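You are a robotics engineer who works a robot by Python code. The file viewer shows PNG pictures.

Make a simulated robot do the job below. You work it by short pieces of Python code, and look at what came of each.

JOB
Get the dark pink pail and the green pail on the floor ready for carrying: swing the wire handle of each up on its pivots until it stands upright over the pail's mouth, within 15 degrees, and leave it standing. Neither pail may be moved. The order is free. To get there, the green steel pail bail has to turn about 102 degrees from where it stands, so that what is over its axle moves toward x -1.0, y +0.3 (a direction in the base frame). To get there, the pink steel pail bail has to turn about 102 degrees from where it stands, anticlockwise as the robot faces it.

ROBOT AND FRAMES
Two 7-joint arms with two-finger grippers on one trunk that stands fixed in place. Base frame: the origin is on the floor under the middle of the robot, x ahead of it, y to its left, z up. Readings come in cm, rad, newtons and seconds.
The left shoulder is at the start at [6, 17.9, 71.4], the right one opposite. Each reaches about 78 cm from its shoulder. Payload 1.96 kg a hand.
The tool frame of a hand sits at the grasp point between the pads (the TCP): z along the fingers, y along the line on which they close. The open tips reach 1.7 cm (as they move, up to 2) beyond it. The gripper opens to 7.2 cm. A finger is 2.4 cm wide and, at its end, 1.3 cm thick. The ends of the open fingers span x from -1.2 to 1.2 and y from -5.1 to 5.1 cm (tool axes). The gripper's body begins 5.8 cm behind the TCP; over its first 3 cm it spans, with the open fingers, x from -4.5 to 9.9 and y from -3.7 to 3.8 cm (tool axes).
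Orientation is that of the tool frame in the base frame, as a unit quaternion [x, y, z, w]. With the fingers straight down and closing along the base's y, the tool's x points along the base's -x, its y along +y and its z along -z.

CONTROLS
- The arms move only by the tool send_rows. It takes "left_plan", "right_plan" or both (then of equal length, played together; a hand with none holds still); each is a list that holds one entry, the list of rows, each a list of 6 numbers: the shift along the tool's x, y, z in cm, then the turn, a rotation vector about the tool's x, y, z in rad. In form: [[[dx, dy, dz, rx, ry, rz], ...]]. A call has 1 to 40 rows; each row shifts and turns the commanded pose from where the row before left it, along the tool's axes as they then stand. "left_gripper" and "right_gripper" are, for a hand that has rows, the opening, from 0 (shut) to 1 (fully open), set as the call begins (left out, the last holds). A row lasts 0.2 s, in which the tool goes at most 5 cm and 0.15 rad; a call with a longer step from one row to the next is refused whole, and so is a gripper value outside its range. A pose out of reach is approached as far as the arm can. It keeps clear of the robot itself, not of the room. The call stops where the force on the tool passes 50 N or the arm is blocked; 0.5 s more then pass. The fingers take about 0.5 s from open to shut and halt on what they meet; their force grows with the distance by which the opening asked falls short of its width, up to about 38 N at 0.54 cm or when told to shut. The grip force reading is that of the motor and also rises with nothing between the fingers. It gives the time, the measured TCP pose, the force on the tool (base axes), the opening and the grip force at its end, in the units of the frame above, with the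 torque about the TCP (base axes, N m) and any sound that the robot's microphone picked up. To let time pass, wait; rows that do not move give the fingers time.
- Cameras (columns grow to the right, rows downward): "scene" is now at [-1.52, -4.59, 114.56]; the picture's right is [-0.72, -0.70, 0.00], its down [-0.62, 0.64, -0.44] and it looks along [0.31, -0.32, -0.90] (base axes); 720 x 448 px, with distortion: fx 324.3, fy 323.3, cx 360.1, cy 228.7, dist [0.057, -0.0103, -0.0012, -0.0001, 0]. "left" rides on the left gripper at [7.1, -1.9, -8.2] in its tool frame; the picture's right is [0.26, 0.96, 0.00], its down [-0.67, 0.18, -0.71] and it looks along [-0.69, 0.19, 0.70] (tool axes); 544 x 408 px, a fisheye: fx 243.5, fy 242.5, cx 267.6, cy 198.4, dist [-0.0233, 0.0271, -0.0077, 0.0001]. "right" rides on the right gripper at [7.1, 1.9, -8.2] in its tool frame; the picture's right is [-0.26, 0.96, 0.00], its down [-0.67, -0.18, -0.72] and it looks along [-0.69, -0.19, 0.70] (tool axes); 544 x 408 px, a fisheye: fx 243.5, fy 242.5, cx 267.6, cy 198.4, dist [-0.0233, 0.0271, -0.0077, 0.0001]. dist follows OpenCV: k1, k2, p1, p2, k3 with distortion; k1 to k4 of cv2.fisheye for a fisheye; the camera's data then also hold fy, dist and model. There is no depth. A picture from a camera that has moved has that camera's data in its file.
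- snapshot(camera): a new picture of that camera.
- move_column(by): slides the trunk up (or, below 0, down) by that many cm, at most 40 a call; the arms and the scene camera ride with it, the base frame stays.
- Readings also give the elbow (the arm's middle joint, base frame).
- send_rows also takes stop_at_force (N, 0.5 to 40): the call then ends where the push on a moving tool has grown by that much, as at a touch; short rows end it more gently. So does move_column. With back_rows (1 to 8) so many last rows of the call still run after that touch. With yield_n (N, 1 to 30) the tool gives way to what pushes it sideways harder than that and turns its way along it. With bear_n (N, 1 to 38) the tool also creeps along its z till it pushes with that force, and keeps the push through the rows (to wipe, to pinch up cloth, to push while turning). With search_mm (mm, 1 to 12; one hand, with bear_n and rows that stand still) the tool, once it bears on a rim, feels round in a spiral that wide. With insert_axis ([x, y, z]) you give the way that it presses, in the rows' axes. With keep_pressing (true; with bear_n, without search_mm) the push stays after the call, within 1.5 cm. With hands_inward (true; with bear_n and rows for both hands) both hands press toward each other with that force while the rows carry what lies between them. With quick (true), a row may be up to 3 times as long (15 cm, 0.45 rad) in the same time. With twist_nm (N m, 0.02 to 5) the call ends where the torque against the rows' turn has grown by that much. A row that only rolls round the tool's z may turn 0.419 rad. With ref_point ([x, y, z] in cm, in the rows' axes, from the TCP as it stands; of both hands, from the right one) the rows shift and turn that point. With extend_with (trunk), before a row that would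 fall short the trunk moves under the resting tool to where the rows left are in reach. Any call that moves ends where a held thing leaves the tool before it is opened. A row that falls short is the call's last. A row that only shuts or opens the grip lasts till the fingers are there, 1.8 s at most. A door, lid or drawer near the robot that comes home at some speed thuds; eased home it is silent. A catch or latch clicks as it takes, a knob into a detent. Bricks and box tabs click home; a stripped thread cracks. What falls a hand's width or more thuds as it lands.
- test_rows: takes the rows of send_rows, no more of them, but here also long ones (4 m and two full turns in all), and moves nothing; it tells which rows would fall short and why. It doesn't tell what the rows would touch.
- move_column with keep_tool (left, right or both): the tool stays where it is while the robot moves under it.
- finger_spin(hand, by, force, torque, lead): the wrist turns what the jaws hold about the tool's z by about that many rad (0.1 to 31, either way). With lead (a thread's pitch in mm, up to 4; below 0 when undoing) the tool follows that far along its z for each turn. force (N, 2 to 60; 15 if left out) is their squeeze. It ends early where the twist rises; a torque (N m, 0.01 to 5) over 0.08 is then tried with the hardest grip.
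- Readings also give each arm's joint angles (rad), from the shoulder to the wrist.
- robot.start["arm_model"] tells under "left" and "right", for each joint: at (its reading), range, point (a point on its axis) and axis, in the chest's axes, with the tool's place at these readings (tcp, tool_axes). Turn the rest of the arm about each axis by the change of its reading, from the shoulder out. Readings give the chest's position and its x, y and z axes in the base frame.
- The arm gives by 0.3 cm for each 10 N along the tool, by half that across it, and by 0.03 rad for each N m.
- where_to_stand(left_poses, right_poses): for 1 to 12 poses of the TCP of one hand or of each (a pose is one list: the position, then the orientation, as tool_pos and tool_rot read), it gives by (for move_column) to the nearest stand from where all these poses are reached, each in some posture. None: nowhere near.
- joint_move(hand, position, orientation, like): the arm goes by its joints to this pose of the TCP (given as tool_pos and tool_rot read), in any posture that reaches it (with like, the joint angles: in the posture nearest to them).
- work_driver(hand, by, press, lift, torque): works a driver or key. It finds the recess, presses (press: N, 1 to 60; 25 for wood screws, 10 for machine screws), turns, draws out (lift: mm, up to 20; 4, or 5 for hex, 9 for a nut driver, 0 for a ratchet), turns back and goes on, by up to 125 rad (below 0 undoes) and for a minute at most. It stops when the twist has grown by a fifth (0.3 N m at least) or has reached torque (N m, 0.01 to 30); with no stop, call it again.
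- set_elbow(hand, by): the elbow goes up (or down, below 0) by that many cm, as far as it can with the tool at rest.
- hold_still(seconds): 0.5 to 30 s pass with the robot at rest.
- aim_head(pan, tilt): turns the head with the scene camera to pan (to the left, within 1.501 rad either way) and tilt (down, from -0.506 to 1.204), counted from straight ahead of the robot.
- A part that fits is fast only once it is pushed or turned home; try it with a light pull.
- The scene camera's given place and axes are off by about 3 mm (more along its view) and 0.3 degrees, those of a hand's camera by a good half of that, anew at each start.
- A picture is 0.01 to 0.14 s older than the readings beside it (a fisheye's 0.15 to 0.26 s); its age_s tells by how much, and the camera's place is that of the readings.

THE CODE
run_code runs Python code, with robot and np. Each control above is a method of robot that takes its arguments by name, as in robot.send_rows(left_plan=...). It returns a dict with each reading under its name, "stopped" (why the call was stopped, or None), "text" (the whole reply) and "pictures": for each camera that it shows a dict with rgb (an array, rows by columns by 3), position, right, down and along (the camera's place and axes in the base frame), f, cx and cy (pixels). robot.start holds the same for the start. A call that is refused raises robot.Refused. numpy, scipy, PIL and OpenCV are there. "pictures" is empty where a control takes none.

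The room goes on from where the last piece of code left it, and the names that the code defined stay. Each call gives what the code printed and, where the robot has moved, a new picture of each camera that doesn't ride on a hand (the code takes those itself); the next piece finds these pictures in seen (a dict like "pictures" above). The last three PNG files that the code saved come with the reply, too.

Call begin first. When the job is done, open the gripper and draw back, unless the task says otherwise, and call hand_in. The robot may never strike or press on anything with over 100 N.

Request:
begin()

```text
The code runs in /workdir/runs/start0.
time: 0.0
left_tool_pos: [40.02, -2.47, 61.86]
left_tool_rot: [-0.001, 1.0, 0.0, 0.0]
left_contact_force: [0.1, -1.9, 0.0]
left_wrist_torque: [-0.02, -0.01, -0.02]
left_gripper_width: 7.18
left_grasp_force: 0.0
left_joint angles: [-0.506, 0.33, 0.035, 1.852, -0.014, 0.96, 0.548]
left_elbow: [16.36, 11.82, 95.87]
right_tool_pos: [28.09, -36.63, 64.56]
right_tool_rot: [-0.001, 1.0, 0.0, -0.001]
right_contact_force: [-0.3, -0.1, 0.7]
right_wrist_torque: [0.02, 0.02, -0.01]
right_gripper_width: 7.22
right_grasp_force: 0.0
right_joint angles: [0.641, -0.08, -0.063, 2.262, -0.007, 0.96, -0.7]
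right_elbow: [6.94, -18.76, 98.54]
trunk travel left (down, up): [-25.9, 73.1]
chest position: [0.08, -0.13, 71.48]
chest axes: [[1.0, 0.0004, -0.001], [-0.0004, 1.0, 0.0009], [0.001, -0.0009, 1.0]]
head pan, tilt: [-0.799, 1.108]
at 0 s; pictures: scene
```

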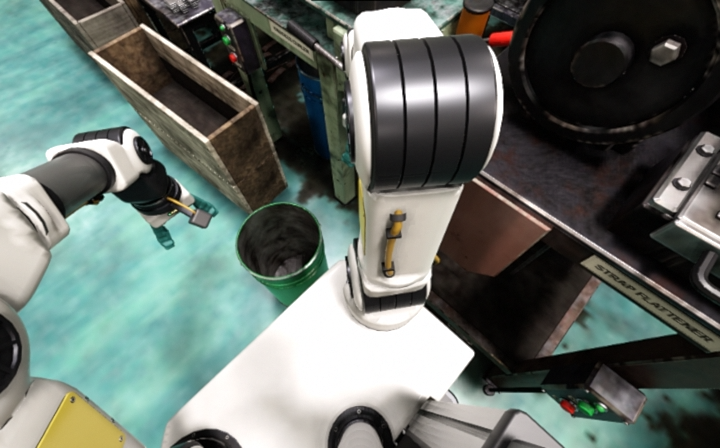

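```python
import numpy as np, cv2, json
from PIL import Image
print(robot.start.keys())
print(robot.start["arm_model"])
def save(p,name,scale=2):
    im=Image.fromarray(p['rgb']); im=im.resize((int(im.width*scale),int(im.height*scale)),Image.LANCZOS); im.save(name)
for c in ['scene','left','right']:
    r=robot.snapshot(camera=c)
    p=r['pictures'][c]
    print(c,{k:v for k,v in p.items() if k!='rgb'})
    save(p,c+'.png')
print(r.keys())
```

```text
dict_keys(['stopped', 'text', 'time', 'left_tool_pos', 'left_tool_rot', 'left_contact_force', 'left_wrist_torque', 'left_gripper_width', 'left_grasp_force', 'left_joint angles', 'left_elbow', 'right_tool_pos', 'right_tool_rot', 'right_contact_force', 'right_wrist_torque', 'right_gripper_width', 'right_grasp_force', 'right_joint angles', 'right_elbow', 'trunk travel left (down, up)', 'chest position', 'chest axes', 'head pan, tilt', 'pictures', 'arm_model'])
{'left': {'at': [-0.50615, 0.32934, 0.03491, 1.85214, -0.01361, 0.96011, 0.54751], 'range': [[-2.25147, 2.25147], [-0.31416, 2.70526], [-2.56563, 2.56563], [0.03491, 2.56563], [-2.86234, 2.86234], [-2.00713, 0.95993], [-3.00197, 3.00197]], 'point': [[5.94, 17.91, -9.97], [5.93, 17.92, 0.03], [8.21, 16.66, 7.69], [16.34, 12.02, 24.47], [25.07, 6.76, 21.57], [39.98, -2.33, 9.39], [39.99, -2.34, 2.39]], 'axis': [[-0.001, 0.0009, 1.0], [0.4848, 0.8746, -0.0003], [-0.2819, 0.1559, -0.9467], [0.5135, 0.858, -0.0116], [-0.7004, 0.4268, 0.5721], [0.5202, 0.854, -0.0003], [-0.0013, 0.0012, 1.0]], 'slides': [False, False, False, False, False, False, False], 'tcp': [40.0, -2.35, -9.41], 'tool_axes': [[-1.0, -0.0005, -0.0013], [-0.0005, 1.0, -0.0012], [0.0013, -0.0012, -1.0]]}, 'right': {'at': [0.64088, -0.07994, -0.06266, 2.26125, -0.00628, 0.95993, -0.70023], 'range': [[-2.25147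, 2.25147], [-0.31416, 2.70526], [-2.56563, 2.56563], [0.03491, 2.56563], [-2.86234, 2.86234], [-2.00713, 0.95993], [-3.00197, 3.00197]], 'point': [[5.94, -17.8, -9.94], [5.93, -17.79, 0.06], [5.4, -17.39, 8.13], [6.8, -18.7, 27.25], [14.58, -25.29, 24.35], [27.94, -36.53, 12.17], [27.94, -36.54, 5.17]], 'axis': [[0.001, -0.0009, -1.0], [0.5979, 0.8016, -0.0001], [-0.065, 0.0487, 0.9967], [0.6467, 0.7627, 0.005], [0.6273, -0.5282, -0.5722], [0.644, 0.765, -0.0001], [0.0011, -0.0011, -1.0]], 'slides': [False, False, False, False, False, False, False], 'tcp': [27.96, -36.55, -6.63], 'tool_axes': [[-1.0, -0.0005, -0.0011], [-0.0005, 1.0, -0.0011], [0.0011, -0.0011, -1.0]]}}
scene {'position': array([ -1.52,  -4.59, 114.56]), 'right': array([-7.171e-01, -6.970e-01,  1.000e-04]), 'down': array([-0.6244,  0.6424, -0.4444]), 'along': array([ 0.3097, -0.3187, -0.8958]), 'f': 324.3, 'cx': 360.1, 'cy': 228.7, 'fy': 323.3, 'dist': array([ 0.057 , -0.0103, -0.0012, -0.0001,  0.    ]), 'model': 'radial', 'age_s': 0.082}
left {'position': array([32.92, -4.37, 69.93]), 'right': array([-2.62e-01,  9.65e-01,  2.00e-04]), 'down': array([0.6747, 0.183 , 0.715 ]), 'along': array([ 0.69  ,  0.1874, -0.6991]), 'f': 243.5, 'cx': 267.6, 'cy': 198.4, 'fy': 242.5, 'dist': array([-0.0233,  0.0271, -0.0077,  0.0001]), 'model': 'fisheye', 'age_s': 0.248}
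right {'position': array([ 21.16, -34.75,  72.68]), 'right': array([0.2628, 0.9648, 0.001 ]), 'down': array([ 0.6748, -0.1846,  0.7146]), 'along': array([ 0.6896, -0.1872, -0.6995]), 'f': 243.5, 'cx': 267.6, 'cy': 198.4, 'fy': 242.5, 'dist': array([-0.0233,  0.0271, -0.0077,  0.0001]), 'model': 'fisheye', 'age_s': 0.228}
dict_keys(['stopped', 'text', 'taken', 'pictures'])
at 0 s; pictures: scene.png, left.png, right.png
```

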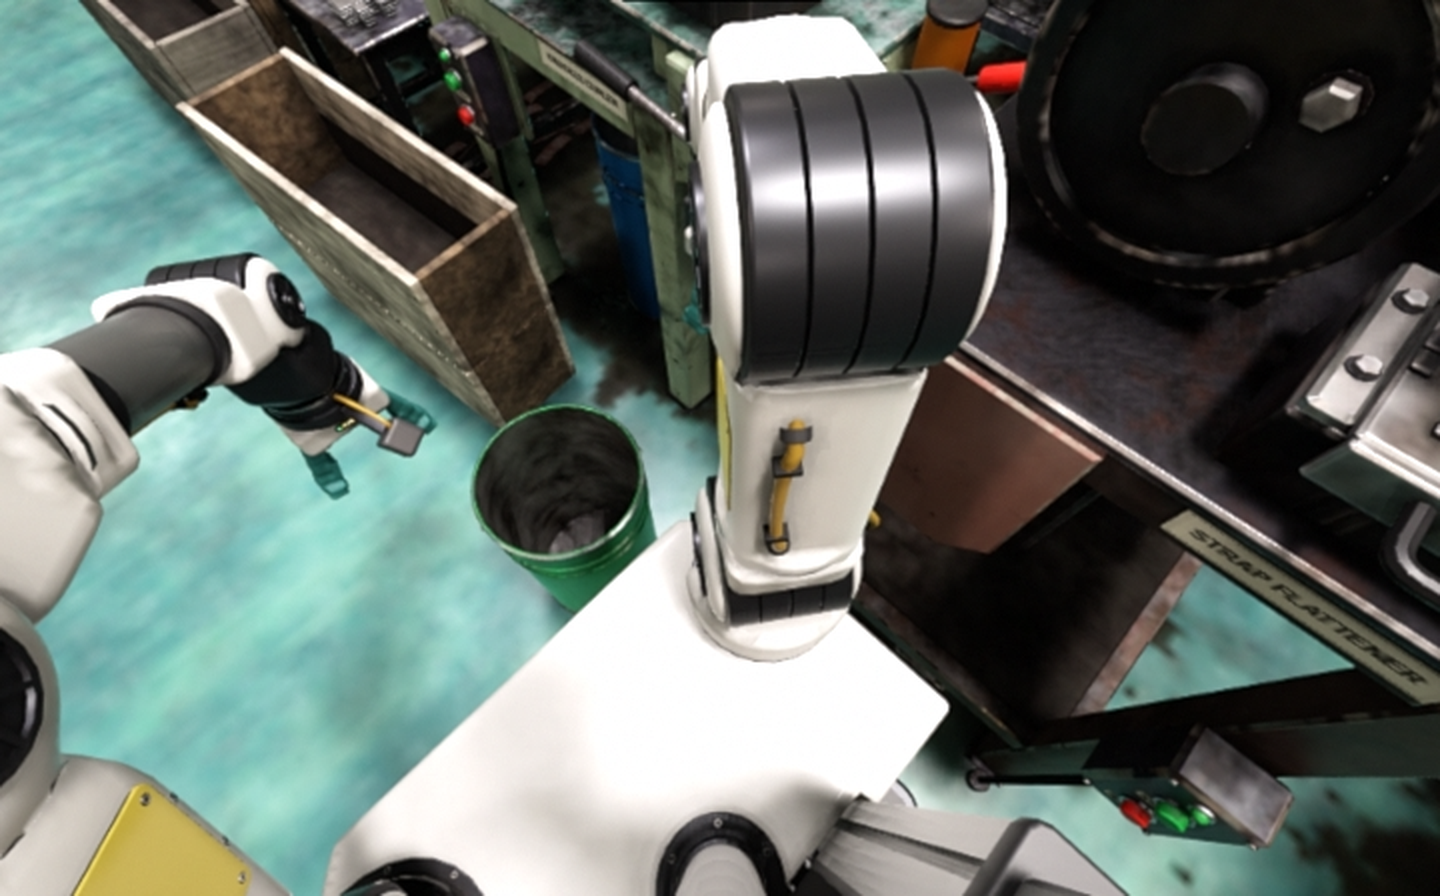

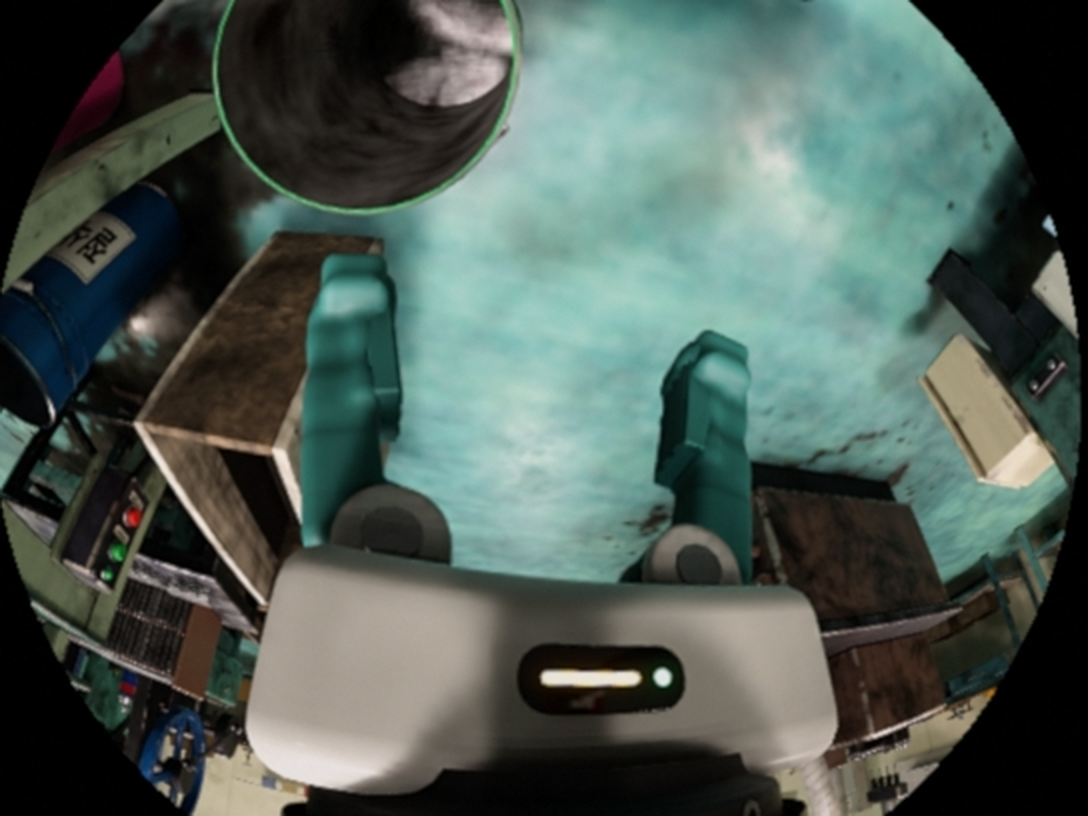

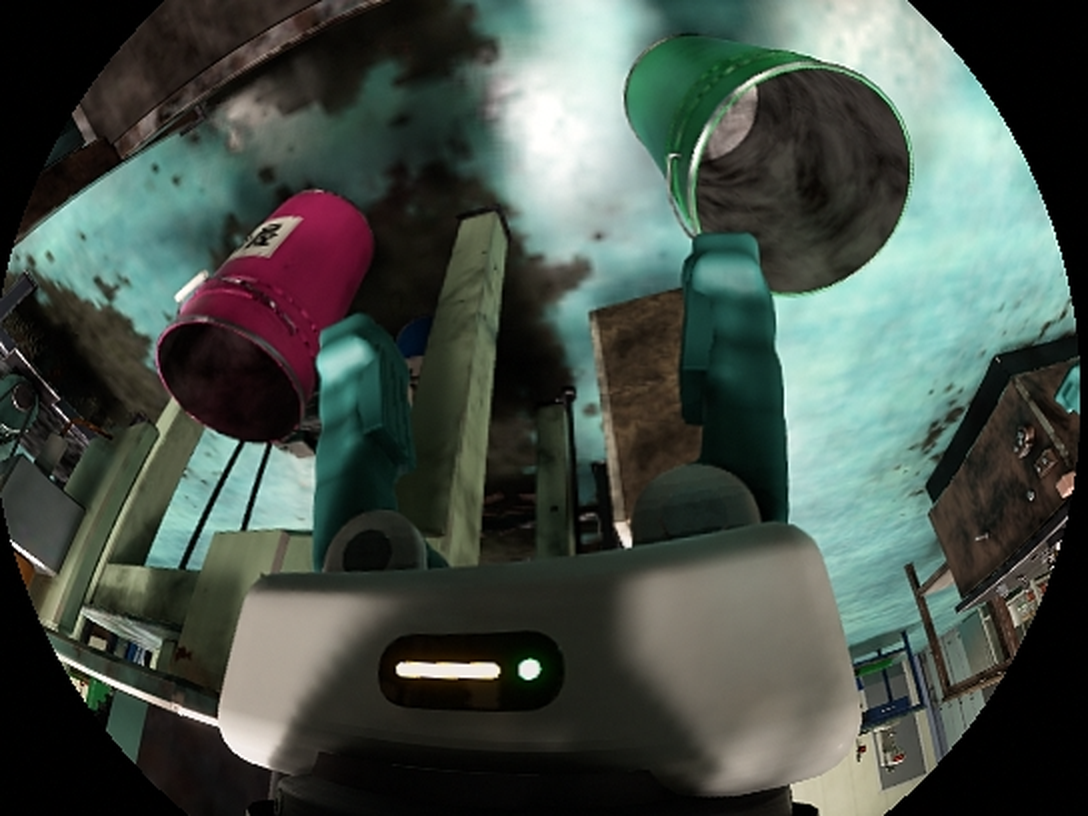

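```python
from scipy.spatial.transform import Rotation as Rot
from scipy.optimize import least_squares
def Kof(p): return np.array([[p['f'],0,p['cx']],[0,p.get('fy',p['f']),p['cy']],[0,0,1.]])
def Rof(p):
    R=np.array([p['right'],p['down'],p['along']],float).T
    u,s,v=np.linalg.svd(R); return u@v
def ray(p,uv):
    uv=np.array(uv,float).reshape(-1,1,2)
    if p['model']=='fisheye':
        x=(uv[:,0,0]-p['cx'])/p['f']; y=(uv[:,0,1]-p['cy'])/p['fy']
        rd=np.hypot(x,y); th=rd.copy(); k=p['dist']
        for i in range(20):
            f=th*(1+k[0]*th**2+k[1]*th**4+k[2]*th**6+k[3]*th**8)-rd
            df=1+3*k[0]*th**2+5*k[1]*th**4+7*k[2]*th**6+9*k[3]*th**8
            th-=f/df
        s=np.sin(th)/np.maximum(rd,1e-9)
        d=np.stack([x*s,y*s,np.cos(th)],1)
    else:
        n=cv2.undistortPoints(uv,Kof(p),np.array(p['dist'],float)).reshape(-1,2)
        d=np.c_[n,np.ones(len(n))]; d/=np.linalg.norm(d,axis=1)[:,None]
    return d@Rof(p).T
def proj(p,X):
    X=np.array(X,float).reshape(-1,3)
    c=(X-p['position'])@Rof(p)
    if p['model']=='fisheye':
        r=np.hypot(c[:,0],c[:,1]); th=np.arctan2(r,c[:,2]); k=p['dist']
        rd=th*(1+k[0]*th**2+k[1]*th**4+k[2]*th**6+k[3]*th**8)
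        s=rd/np.maximum(r,1e-9)
        return np.stack([c[:,0]*s*p['f']+p['cx'],c[:,1]*s*p['fy']+p['cy']],1)
    else:
        uv,_=cv2.projectPoints(c,np.zeros(3),np.zeros(3),Kof(p),np.array(p['dist'],float))
        return uv.reshape(-1,2)
def onz(p,uv,z):
    d=ray(p,uv); t=(z-p['position'][2])/d[:,2]
    return p['position']+d*t[:,None]
def tri(obs):
    A=np.zeros((3,3));b=np.zeros(3)
    for p,uv in obs:
        d=ray(p,uv)[0];M=np.eye(3)-np.outer(d,d);A+=M;b+=M@p['position']
    X=np.linalg.solve(A,b)
    return X,[np.round(proj(p,X)[0]-np.array(uv),1) for p,uv in obs]
def snap(c):
    return robot.snapshot(camera=c)['pictures'][c]
def crop(p,box,name,scale=4,pts=None,gain=1.0,grid=True):
    x0,y0,x1,y1=box
    a=p['rgb']
    if gain!=1.0: a=(255*(a/255.)**(1/gain)).astype(np.uint8)
    im=Image.fromarray(a).crop(box).resize((int((x1-x0)*scale),int((y1-y0)*scale)),Image.BICUBIC)
    a=np.array(im)
    if pts is not None:
        for i,P in enumerate(pts):
            col=[(255,255,0),(255,0,0),(0,255,255),(255,128,0),(0,0,255),(255,255,255)][i%6]
            for q in proj(p,P):
                if np.all(np.abs(q)<5000): cv2.circle(a,(int((q[0]+.5-x0)*scale),int((q[1]+.5-y0)*scale)),1,col,-1)
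    if grid:
        st=20 if (x1-x0)<=300 else 50
        for x in range((x0//st+1)*st,x1,st):
            X=int((x+.5-x0)*scale);cv2.line(a,(X,0),(X,8),(255,255,0),1);cv2.putText(a,str(x),(X-12,20),0,0.4,(255,255,0),1)
        for y in range((y0//st+1)*st,y1,st):
            Y=int((y+.5-y0)*scale);cv2.line(a,(0,Y),(8,Y),(255,255,0),1);cv2.putText(a,str(y),(10,Y+4),0,0.4,(255,255,0),1)
    Image.fromarray(a).save(name)
np.set_printoptions(precision=2,suppress=True,linewidth=150)
S0=snap('scene');L0=snap('left');R0=snap('right')
gs=np.array([(472,490),(490,440),(550,407),(610,415),(642,460),(630,520),(580,555),(520,552)])/2
gl=np.array([(215,60),(235,150),(290,198),(370,212),(450,185),(505,120),(517,40)])/2
gr=np.array([(912,160),(880,90),(810,63),(740,88),(700,150),(850,270),(790,295)])/2
def fitrim(obs,x0):
    def f(x):
        o=[]
        for p,uv in obs:
            P=onz(p,uv,x[2]); o+=list(np.hypot(P[:,0]-x[0],P[:,1]-x[1])-x[3])
        return o
    s=least_squares(f,x0); return s.x,np.std(s.fun)
print(fitrim([(S0,gs),(L0,gl),(R0,gr)],[30,-15,30,12]))
pr=np.array([(160,360),(175,325),(220,318),(270,345),(303,400),(285,435),(240,438),(185,405)])/2
for z in [25,30,35,40]:
    P=onz(R0,pr,z); print(z,P.mean(0),P.max(0)-P.min(0))
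crop(R0,(50,70,250,260),'a.png',5,gain=1.4);crop(R0,(290,0,480,170),'b.png',5,gain=1.2);crop(S0,(220,180,350,320),'c.png',6,gain=1.2)
```

```text
(array([ 38.73, -15.41,  36.49,  11.19]), np.float64(0.2564399687059196))
25 [ 52.1  -93.33  25.  ] [26.49 26.71  0.  ]
30 [ 48.86 -87.19  30.  ] [23.71 23.91  0.  ]
35 [ 45.61 -81.04  35.  ] [20.93 21.11  0.  ]
40 [ 42.37 -74.9   40.  ] [18.15 18.3   0.  ]
at 0 s; pictures: a.png, b.png, c.png
```

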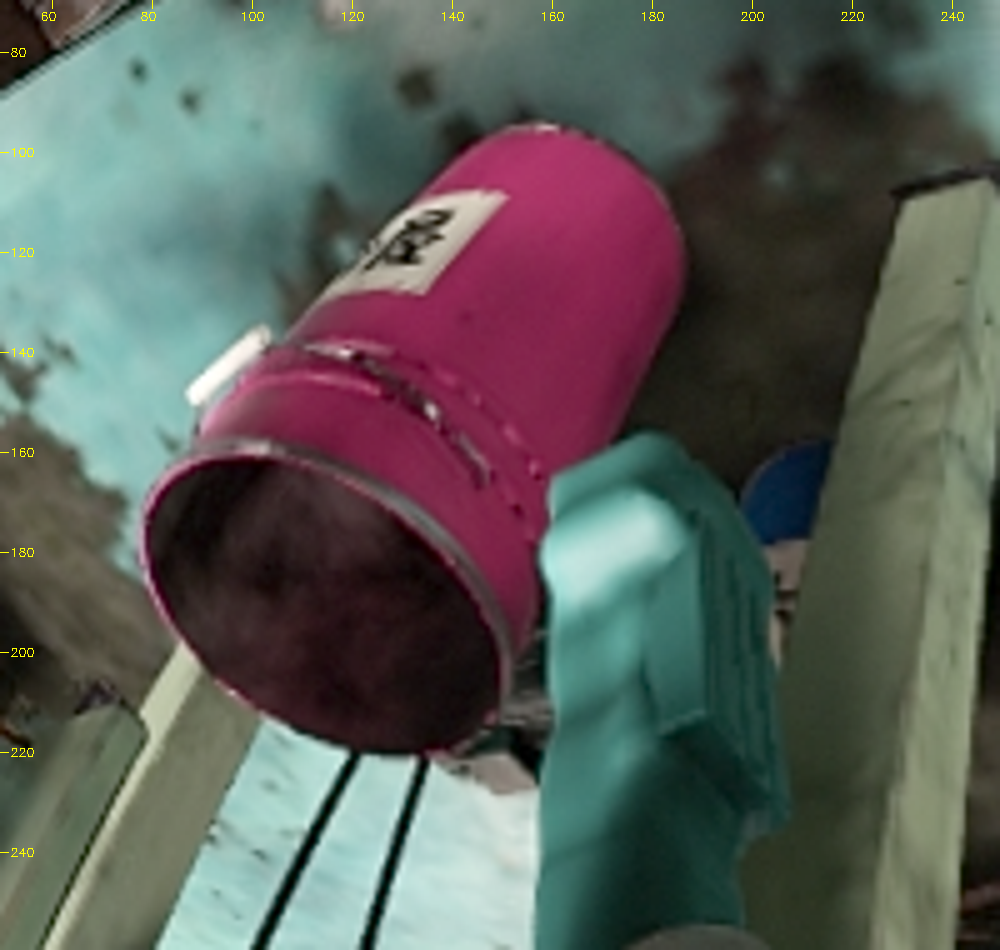

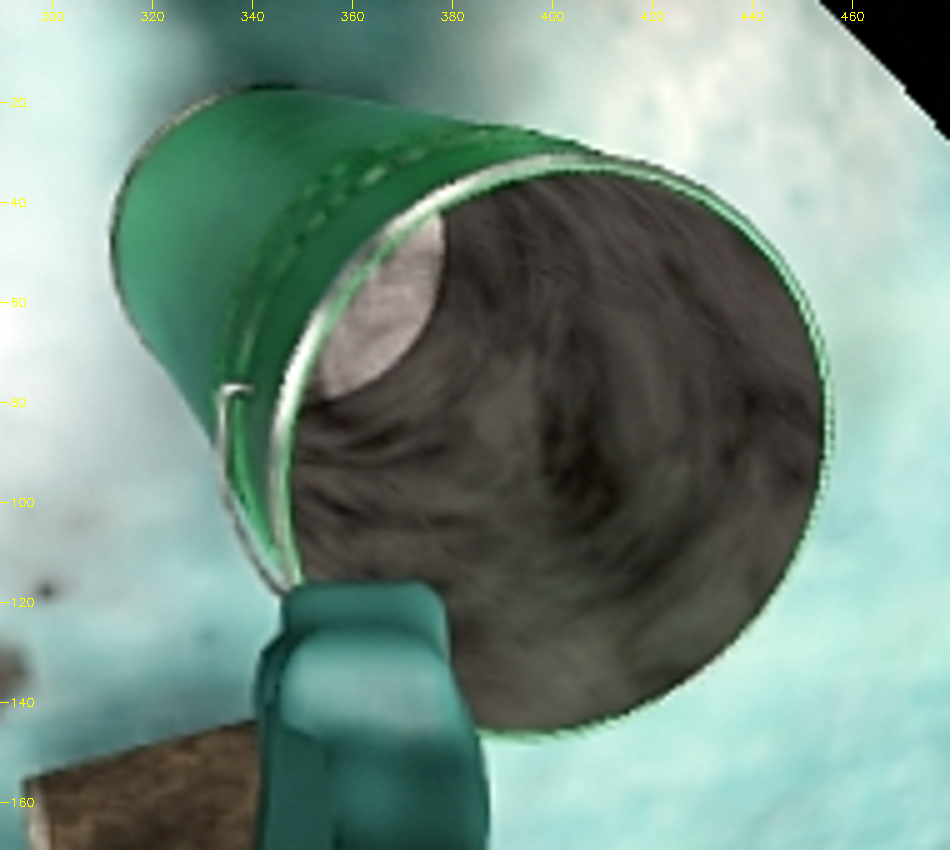

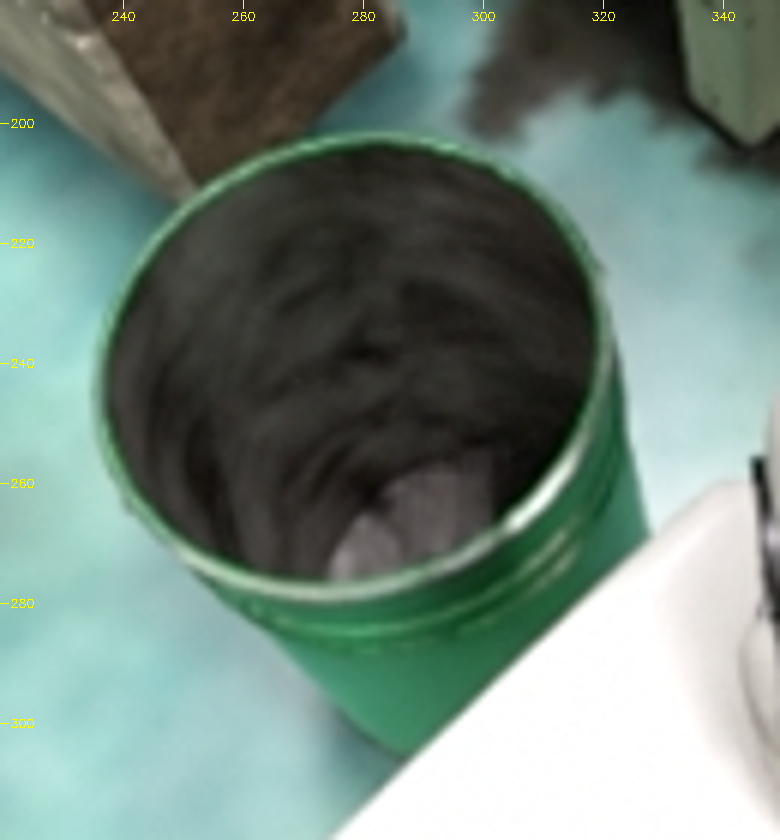

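```python
r=robot.aim_head(pan=-1.3,tilt=0.7); S1=snap('scene'); save(S1,'a.png')
r=robot.aim_head(pan=-0.5,tilt=0.6); S2=snap('scene'); save(S2,'b.png')
r=robot.aim_head(pan=0.1,tilt=0.9); S3=snap('scene'); save(S3,'c.png')
print(r['text'])
for s in (S1,S2,S3): print(s['position'])
```

```text
time: 4.3
left_tool_pos: [40.01, -2.47, 61.87]
left_tool_rot: [-0.001, 1.0, 0.001, -0.001]
left_contact_force: [-0.4, 0.0, 0.1]
left_wrist_torque: [0.01, -0.02, 0.02]
left_gripper_width: 7.18
left_grasp_force: 0.1
left_joint angles: [-0.506, 0.33, 0.035, 1.852, -0.014, 0.962, 0.548]
left_elbow: [16.36, 11.82, 95.87]
right_tool_pos: [28.07, -36.63, 64.56]
right_tool_rot: [0.0, 1.0, 0.001, -0.001]
right_contact_force: [-1.0, -0.7, 0.1]
right_wrist_torque: [0.01, -0.01, -0.02]
right_gripper_width: 7.22
right_grasp_force: 0.0
right_joint angles: [0.641, -0.079, -0.063, 2.26, -0.005, 0.962, -0.7]
right_elbow: [6.94, -18.76, 98.54]
trunk travel left (down, up): [-25.9, 73.1]
chest position: [0.09, -0.12, 71.48]
chest axes: [[1.0, 0.0, -0.0011], [0.0, 1.0, 0.0009], [0.0011, -0.0009, 1.0]]
head pan, tilt: [0.099, 0.901]
[ -3.59  -8.29 117.61]
[  1.89  -4.35 118.5 ]
[  1.64   0.65 116.01]
at 4 s; pictures: scene, a.png, b.png, c.png
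```

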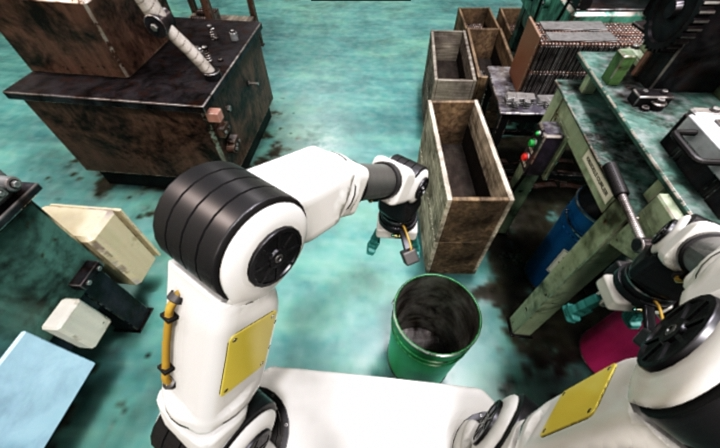

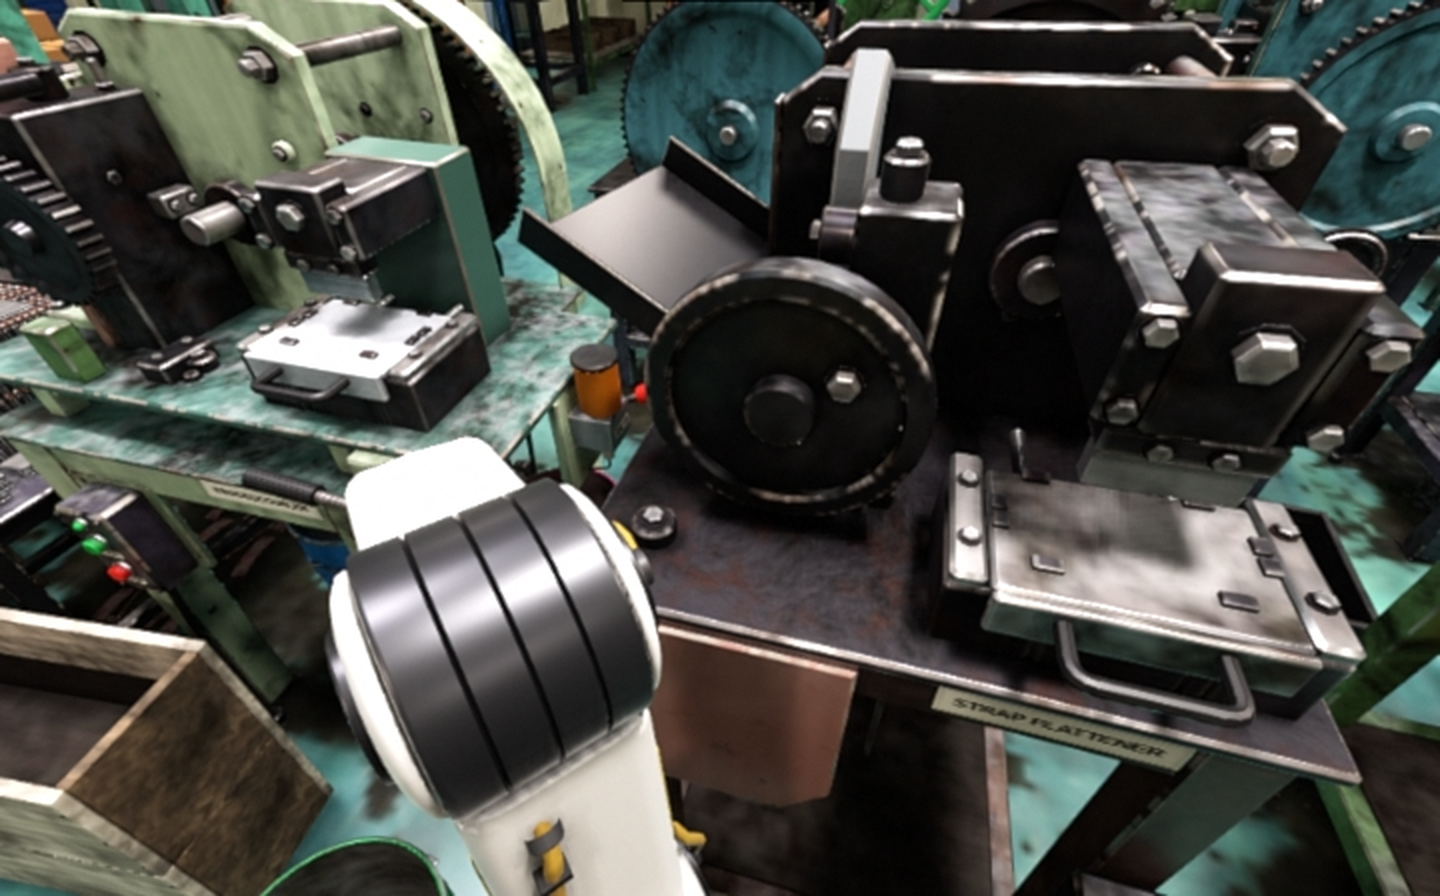

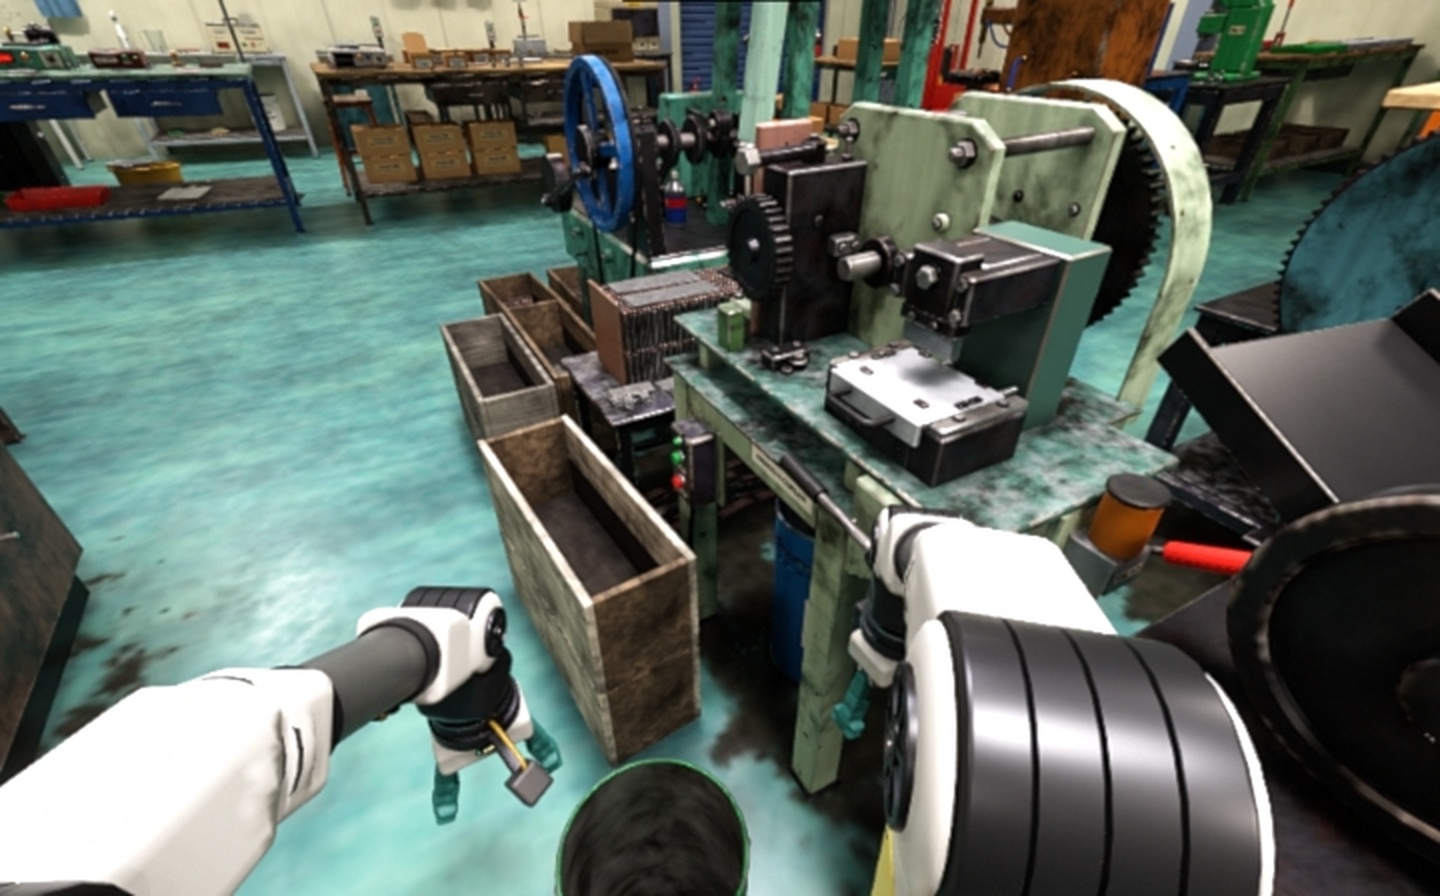

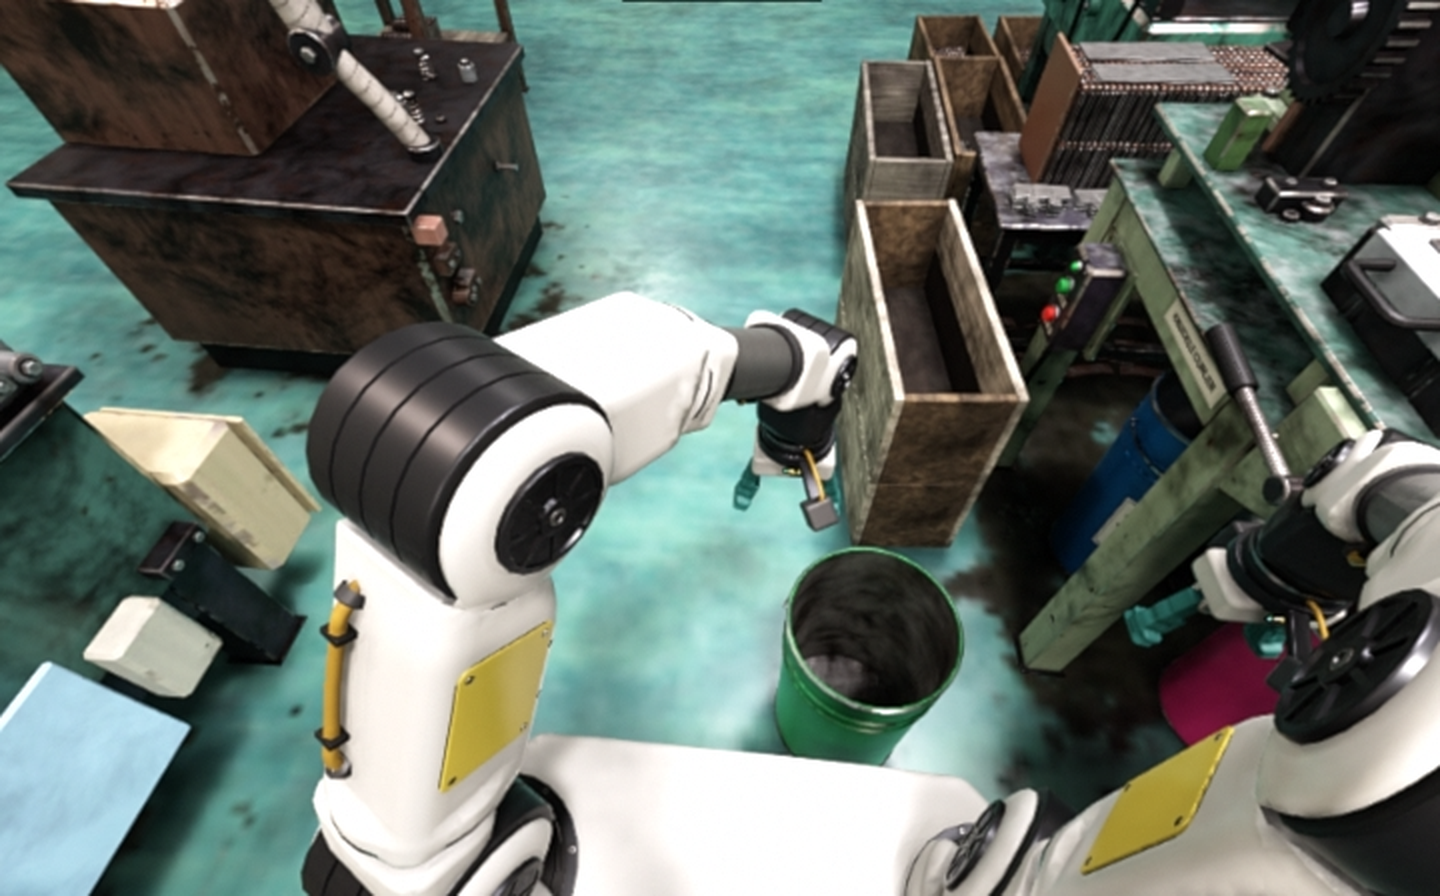

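```python
ST={}
def upd(r):
    for k,v in r.items():
        if k not in('pictures','text'): ST[k]=v
    return r
upd(r)
def pose(h): return np.array(ST[h+'_tool_pos'],float),Rot.from_quat(ST[h+'_tool_rot'])
def brief(r,h):
    print('t',r.get('time'),'stop',r.get('stopped'),'|',h,r[h+'_tool_pos'],r[h+'_tool_rot'],'F',r[h+'_contact_force'],'T',r[h+'_wrist_torque'],'w',r[h+'_gripper_width'],'gf',r[h+'_grasp_force'],'\n   q',r[h+'_joint angles'],'elb',r[h+'_elbow'],'chest',r['chest position'][2])
def mkrows(p0,R0,way,step=3.0,astep=0.12):
    rows=[];p,R=np.array(p0,float),R0
    for P,Q in way:
        P=np.array(P,float); Q=R if Q is None else Q
        rv=(R.inv()*Q).as_rotvec()
        n=max(1,int(np.ceil(max(np.linalg.norm(P-p)/step,np.linalg.norm(rv)/astep))))
        pa,Ra=p.copy(),R
        for i in range(1,n+1):
            pn=pa+(P-pa)*i/n; Rn=Ra*Rot.from_rotvec(rv*i/n)
            rows.append([float(v) for v in np.r_[R.inv().apply(pn-p),(R.inv()*Rn).as_rotvec()]])
            p,R=pn,Rn
    return rows
def go(h,way,step=3.0,astep=0.12,grip=None,test=False,**kw):
    p,R=pose(h); rows=mkrows(p,R,way,step,astep)
    if test:
        rows=mkrows(p,R,way,1e3,3.0) if len(rows)>40 else rows
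        t=robot.test_rows(**{h+'_plan':[rows]}); print(t['text']); return t
    while rows:
        a={h+'_plan':[rows[:40]]}; rows=rows[40:]
        if grip is not None: a[h+'_gripper']=grip
        r=upd(robot.send_rows(**a,**kw))
        if r['stopped']: break
    brief(r,h); return r
def ori(z,x):
    z=np.array(z,float);z/=np.linalg.norm(z);x=np.array(x,float);x=x-z*(x@z);x/=np.linalg.norm(x)
    return Rot.from_matrix(np.array([x,np.cross(z,x),z]).T)
r=upd(robot.move_column(by=25)); brief(r,'right'); brief(r,'left')
S3b=snap('scene'); L1=snap('left'); R1=snap('right')
robot.aim_head(pan=-0.5,tilt=0.9); S2b=snap('scene')
robot.aim_head(pan=-1.3,tilt=0.9); S1b=snap('scene')
save(S3b,'a.png');save(S1b,'b.png');save(R1,'c.png')
```

```text
t 7.7 stop None | right [28.15, -36.64, 89.55] [-0.001, 1.0, 0.001, -0.001] F [-0.4, -0.1, -0.3] T [-0.02, 0.02, -0.01] w 7.22 gf 0.0 
   q [0.635, -0.082, -0.068, 2.258, -0.007, 0.965, -0.7] elb [7.06, -18.69, 123.82] chest 96.41
t 7.7 stop None | left [40.14, -2.46, 86.86] [-0.002, 1.0, 0.001, -0.001] F [0.3, -0.4, 0.9] T [-0.01, 0.01, 0.03] w 7.18 gf 0.1 
   q [-0.504, 0.328, 0.037, 1.85, -0.016, 0.965, 0.548] elb [16.33, 11.91, 120.59] chest 96.41
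at 11 s; pictures: scene, a.png, b.png, c.png
```

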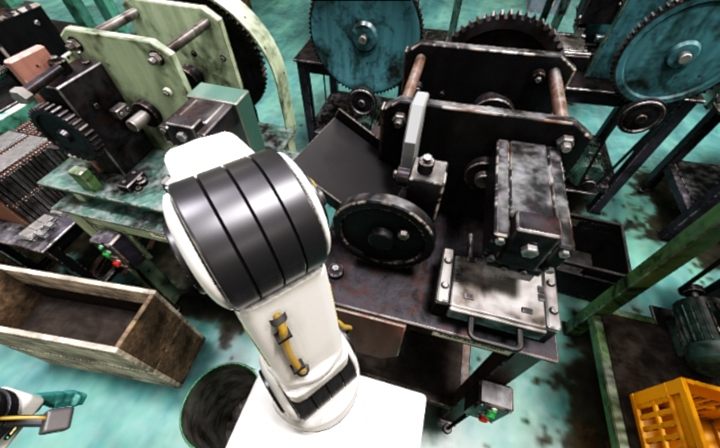

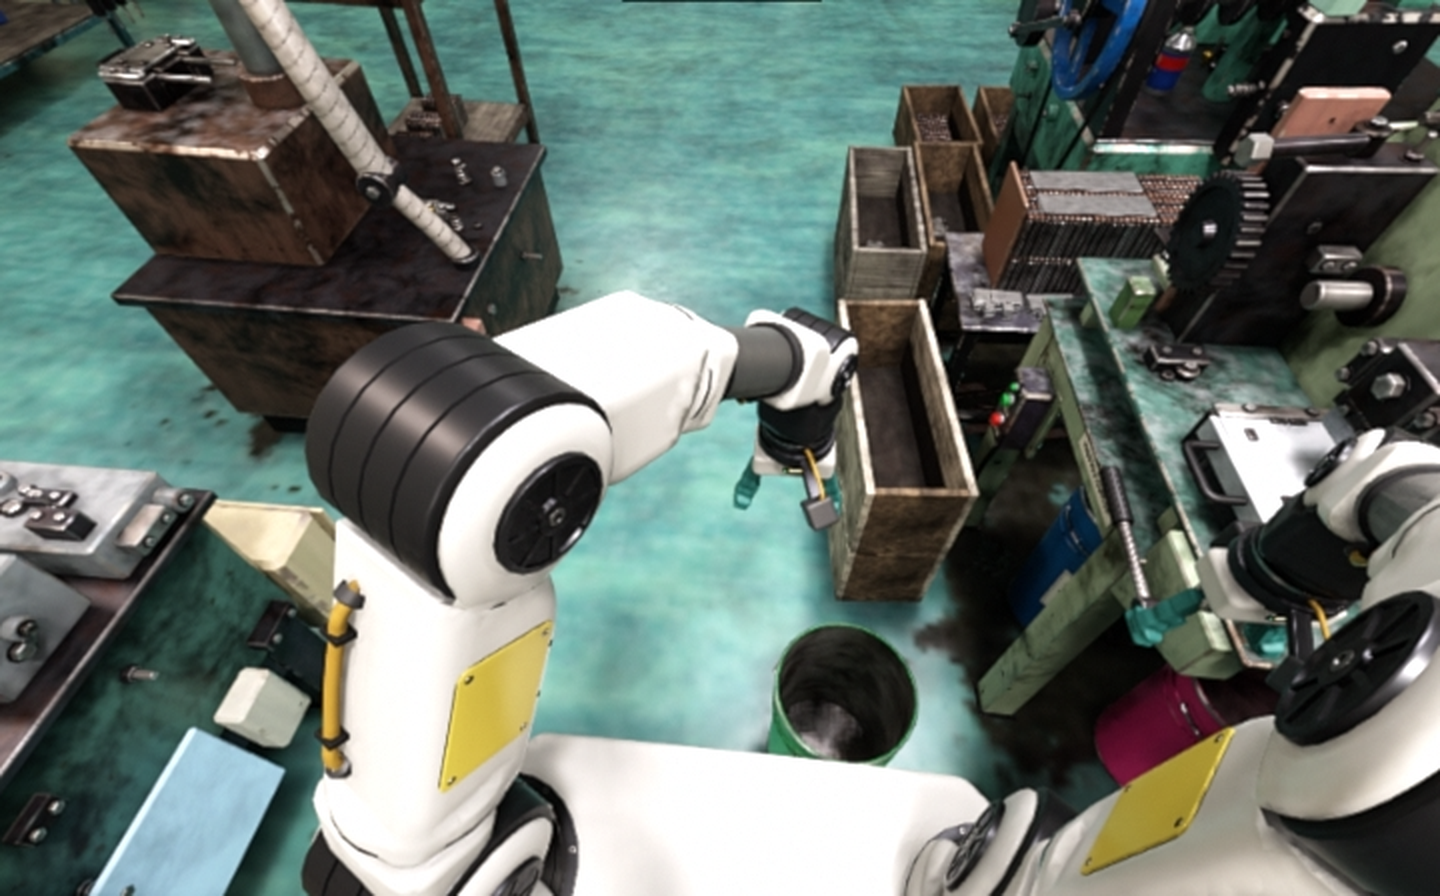

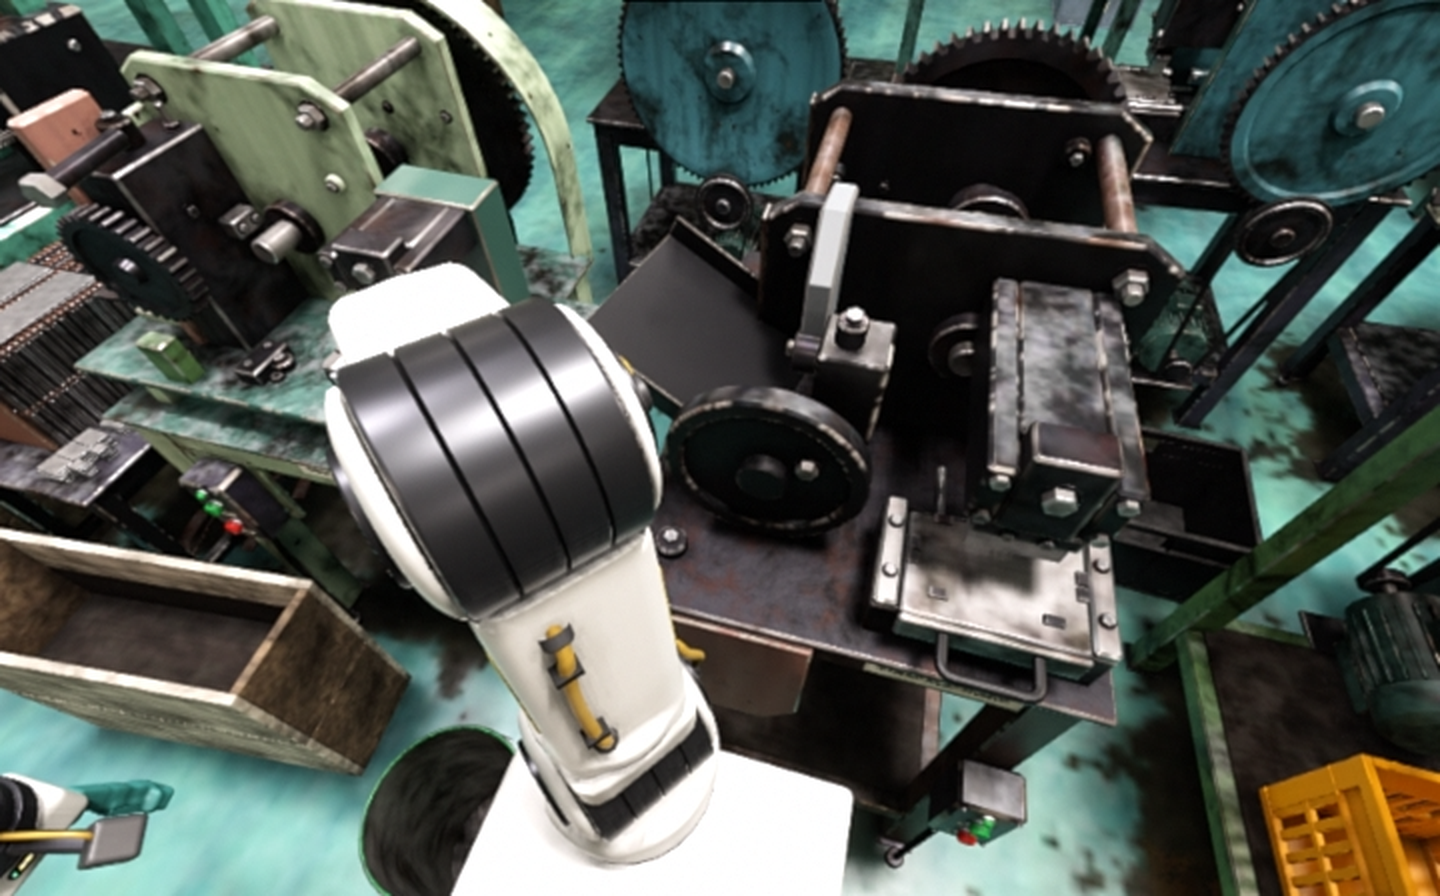

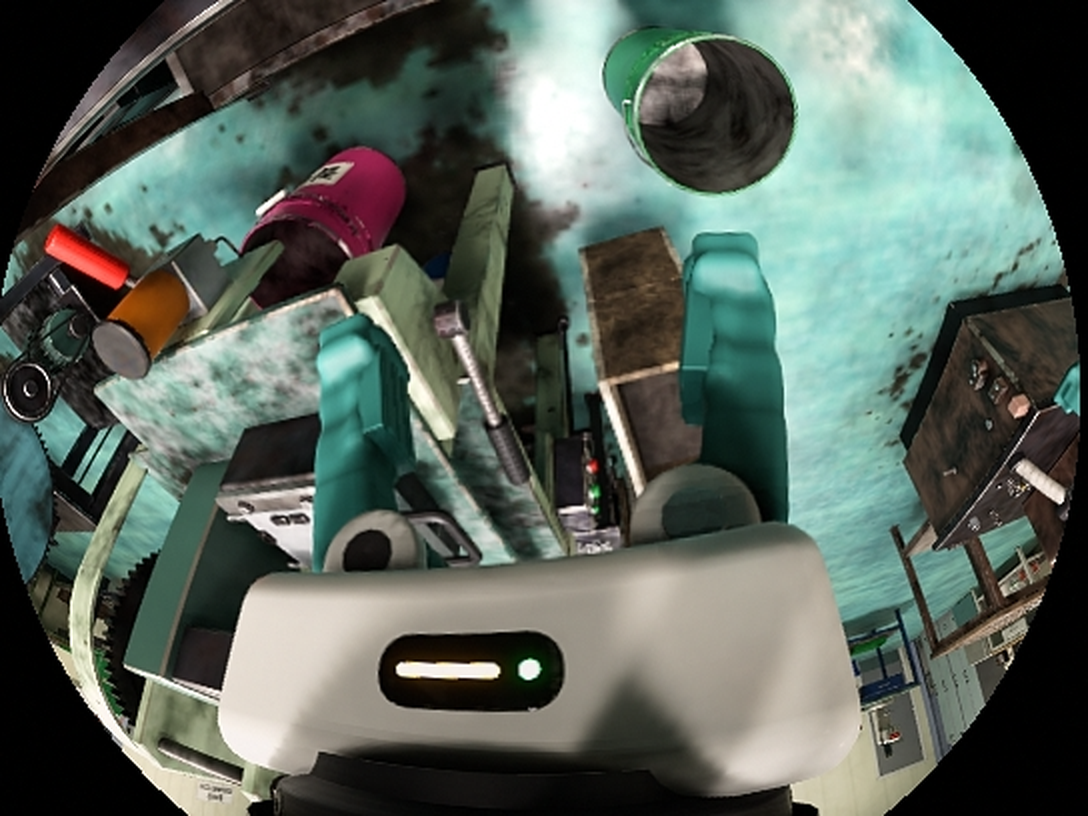

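```python
def T(name,obs):
    X,e=tri([(p,np.array(uv)/2) for p,uv in obs]); print(name,X,e); return X
T('box top near left',[(S3,(897,398)),(S3b,(868,493)),(S2,(592,600))])
T('box top near right',[(S3,(1028,398)),(S3b,(977,493)),(S2,(695,557))])
T('box bot near right',[(S3,(947,546)),(S3b,(920,600)),(S2,(699,714))])
T('box bot near left',[(S3,(851,543)),(S3b,(839,599)),(S2,(615,765))])
T('leg foot',[(S3,(1027,668)),(S3b,(981,712))])
T('lever tip',[(S3,(1217,328)),(S3b,(1108,470)),(R1,(520,478))])
T('lever base',[(S3,(1278,490)),(R1,(447,318))])
T('flattener corner',[(S1,(1360,783)),(S1b,(1116,724))])
T('flattener bolt',[(S1,(654,516)),(S1b,(671,536))])
T('pink plate',[(S1,(858,670)),(S1b,(811,650))])
T('pink plate low',[(S1,(830,795)),(S1b,(797,712))])
T('orange top',[(S1,(594,358)),(S2,(1139,490)),(R1,(120,348))])
D=Rot.from_quat([0,1,0,0])
go('left',[((32,30,87),D)],step=4)
go('right',[((36,-5,87),D)],step=4)
robot.aim_head(pan=-1.0,tilt=0.95); S4=snap('scene'); save(S4,'a.png')
R2=snap('right'); save(R2,'b.png')
```

```text
box top near left [ 72.42 -19.67  44.06] [array([ 1.7, -0. ]), array([ 1.3, -0.4]), array([-2.8,  1.8])]
box top near right [ 75.05 -39.21  42.88] [array([0.3, 0.7]), array([0.2, 0. ]), array([-0.7, -0.4])]
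box bot near right [ 76.21 -39.74  -2.97] [array([0.6, 0.2]), array([-0.1, -0.2]), array([-0.3,  0.2])]
box bot near left [ 74.19 -20.2   -2.33] [array([1.6, 1. ]), array([-0.7, -0.4]), array([-1. , -0.1])]
leg foot [ 48.74 -47.69   4.03] [array([-0.3, -0.3]), array([0.3, 0.3])]
lever tip [ 62.66 -47.59  67.47] [array([0.3, 1.3]), array([ 0. , -0.6]), array([0.5, 0.5])]
lever base [ 43.46 -48.54  63.73] [array([0.8, 2.3]), array([1.3, 2.2])]
flattener corner [-33.13 -34.25  79.45] [array([-0.1, -0. ]), array([0., 0.])]
flattener bolt [ 10.66 -40.57  82.14] [array([ 0.1, -0. ]), array([-0.,  0.])]
pink plate [ -5.91 -33.58  79.15] [array([-0.4, -0.1]), array([0.2, 0.1])]
pink plate low [ -6.16 -33.53  60.5 ] [array([0.4, 0.2]), array([-0.3, -0.1])]
orange top [ 28.78 -68.26  76.88] [array([-0.5, -0.4]), array([0.2, 1.5]), array([-0.5,  1.1])]
t 12.9 stop None | left [32.05, 29.95, 86.78] [-0.001, 1.0, -0.002, -0.001] F [-0.9, 0.1, -0.2] T [-0.04, 0.0, -0.01] w 7.18 gf 0.0 
   q [0.035, -0.03, -0.398, 2.304, -0.012, 0.867, -0.424] elb [8.43, 19.02, 123.14] chest 96.32
t 15.4 stop None | right [36.24, -4.98, 87.09] [-0.001, 1.0, 0.0, -0.001] F [0.3, 0.1, 0.3] T [0.01, 0.04, 0.0] w 7.22 gf 0.0 
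   q [0.113, 0.117, 0.538, 2.143, -0.075, 0.901, 0.466] elb [12.13, -16.71, 122.75] chest 96.32
at 17 s; pictures: scene, a.png, b.png
```

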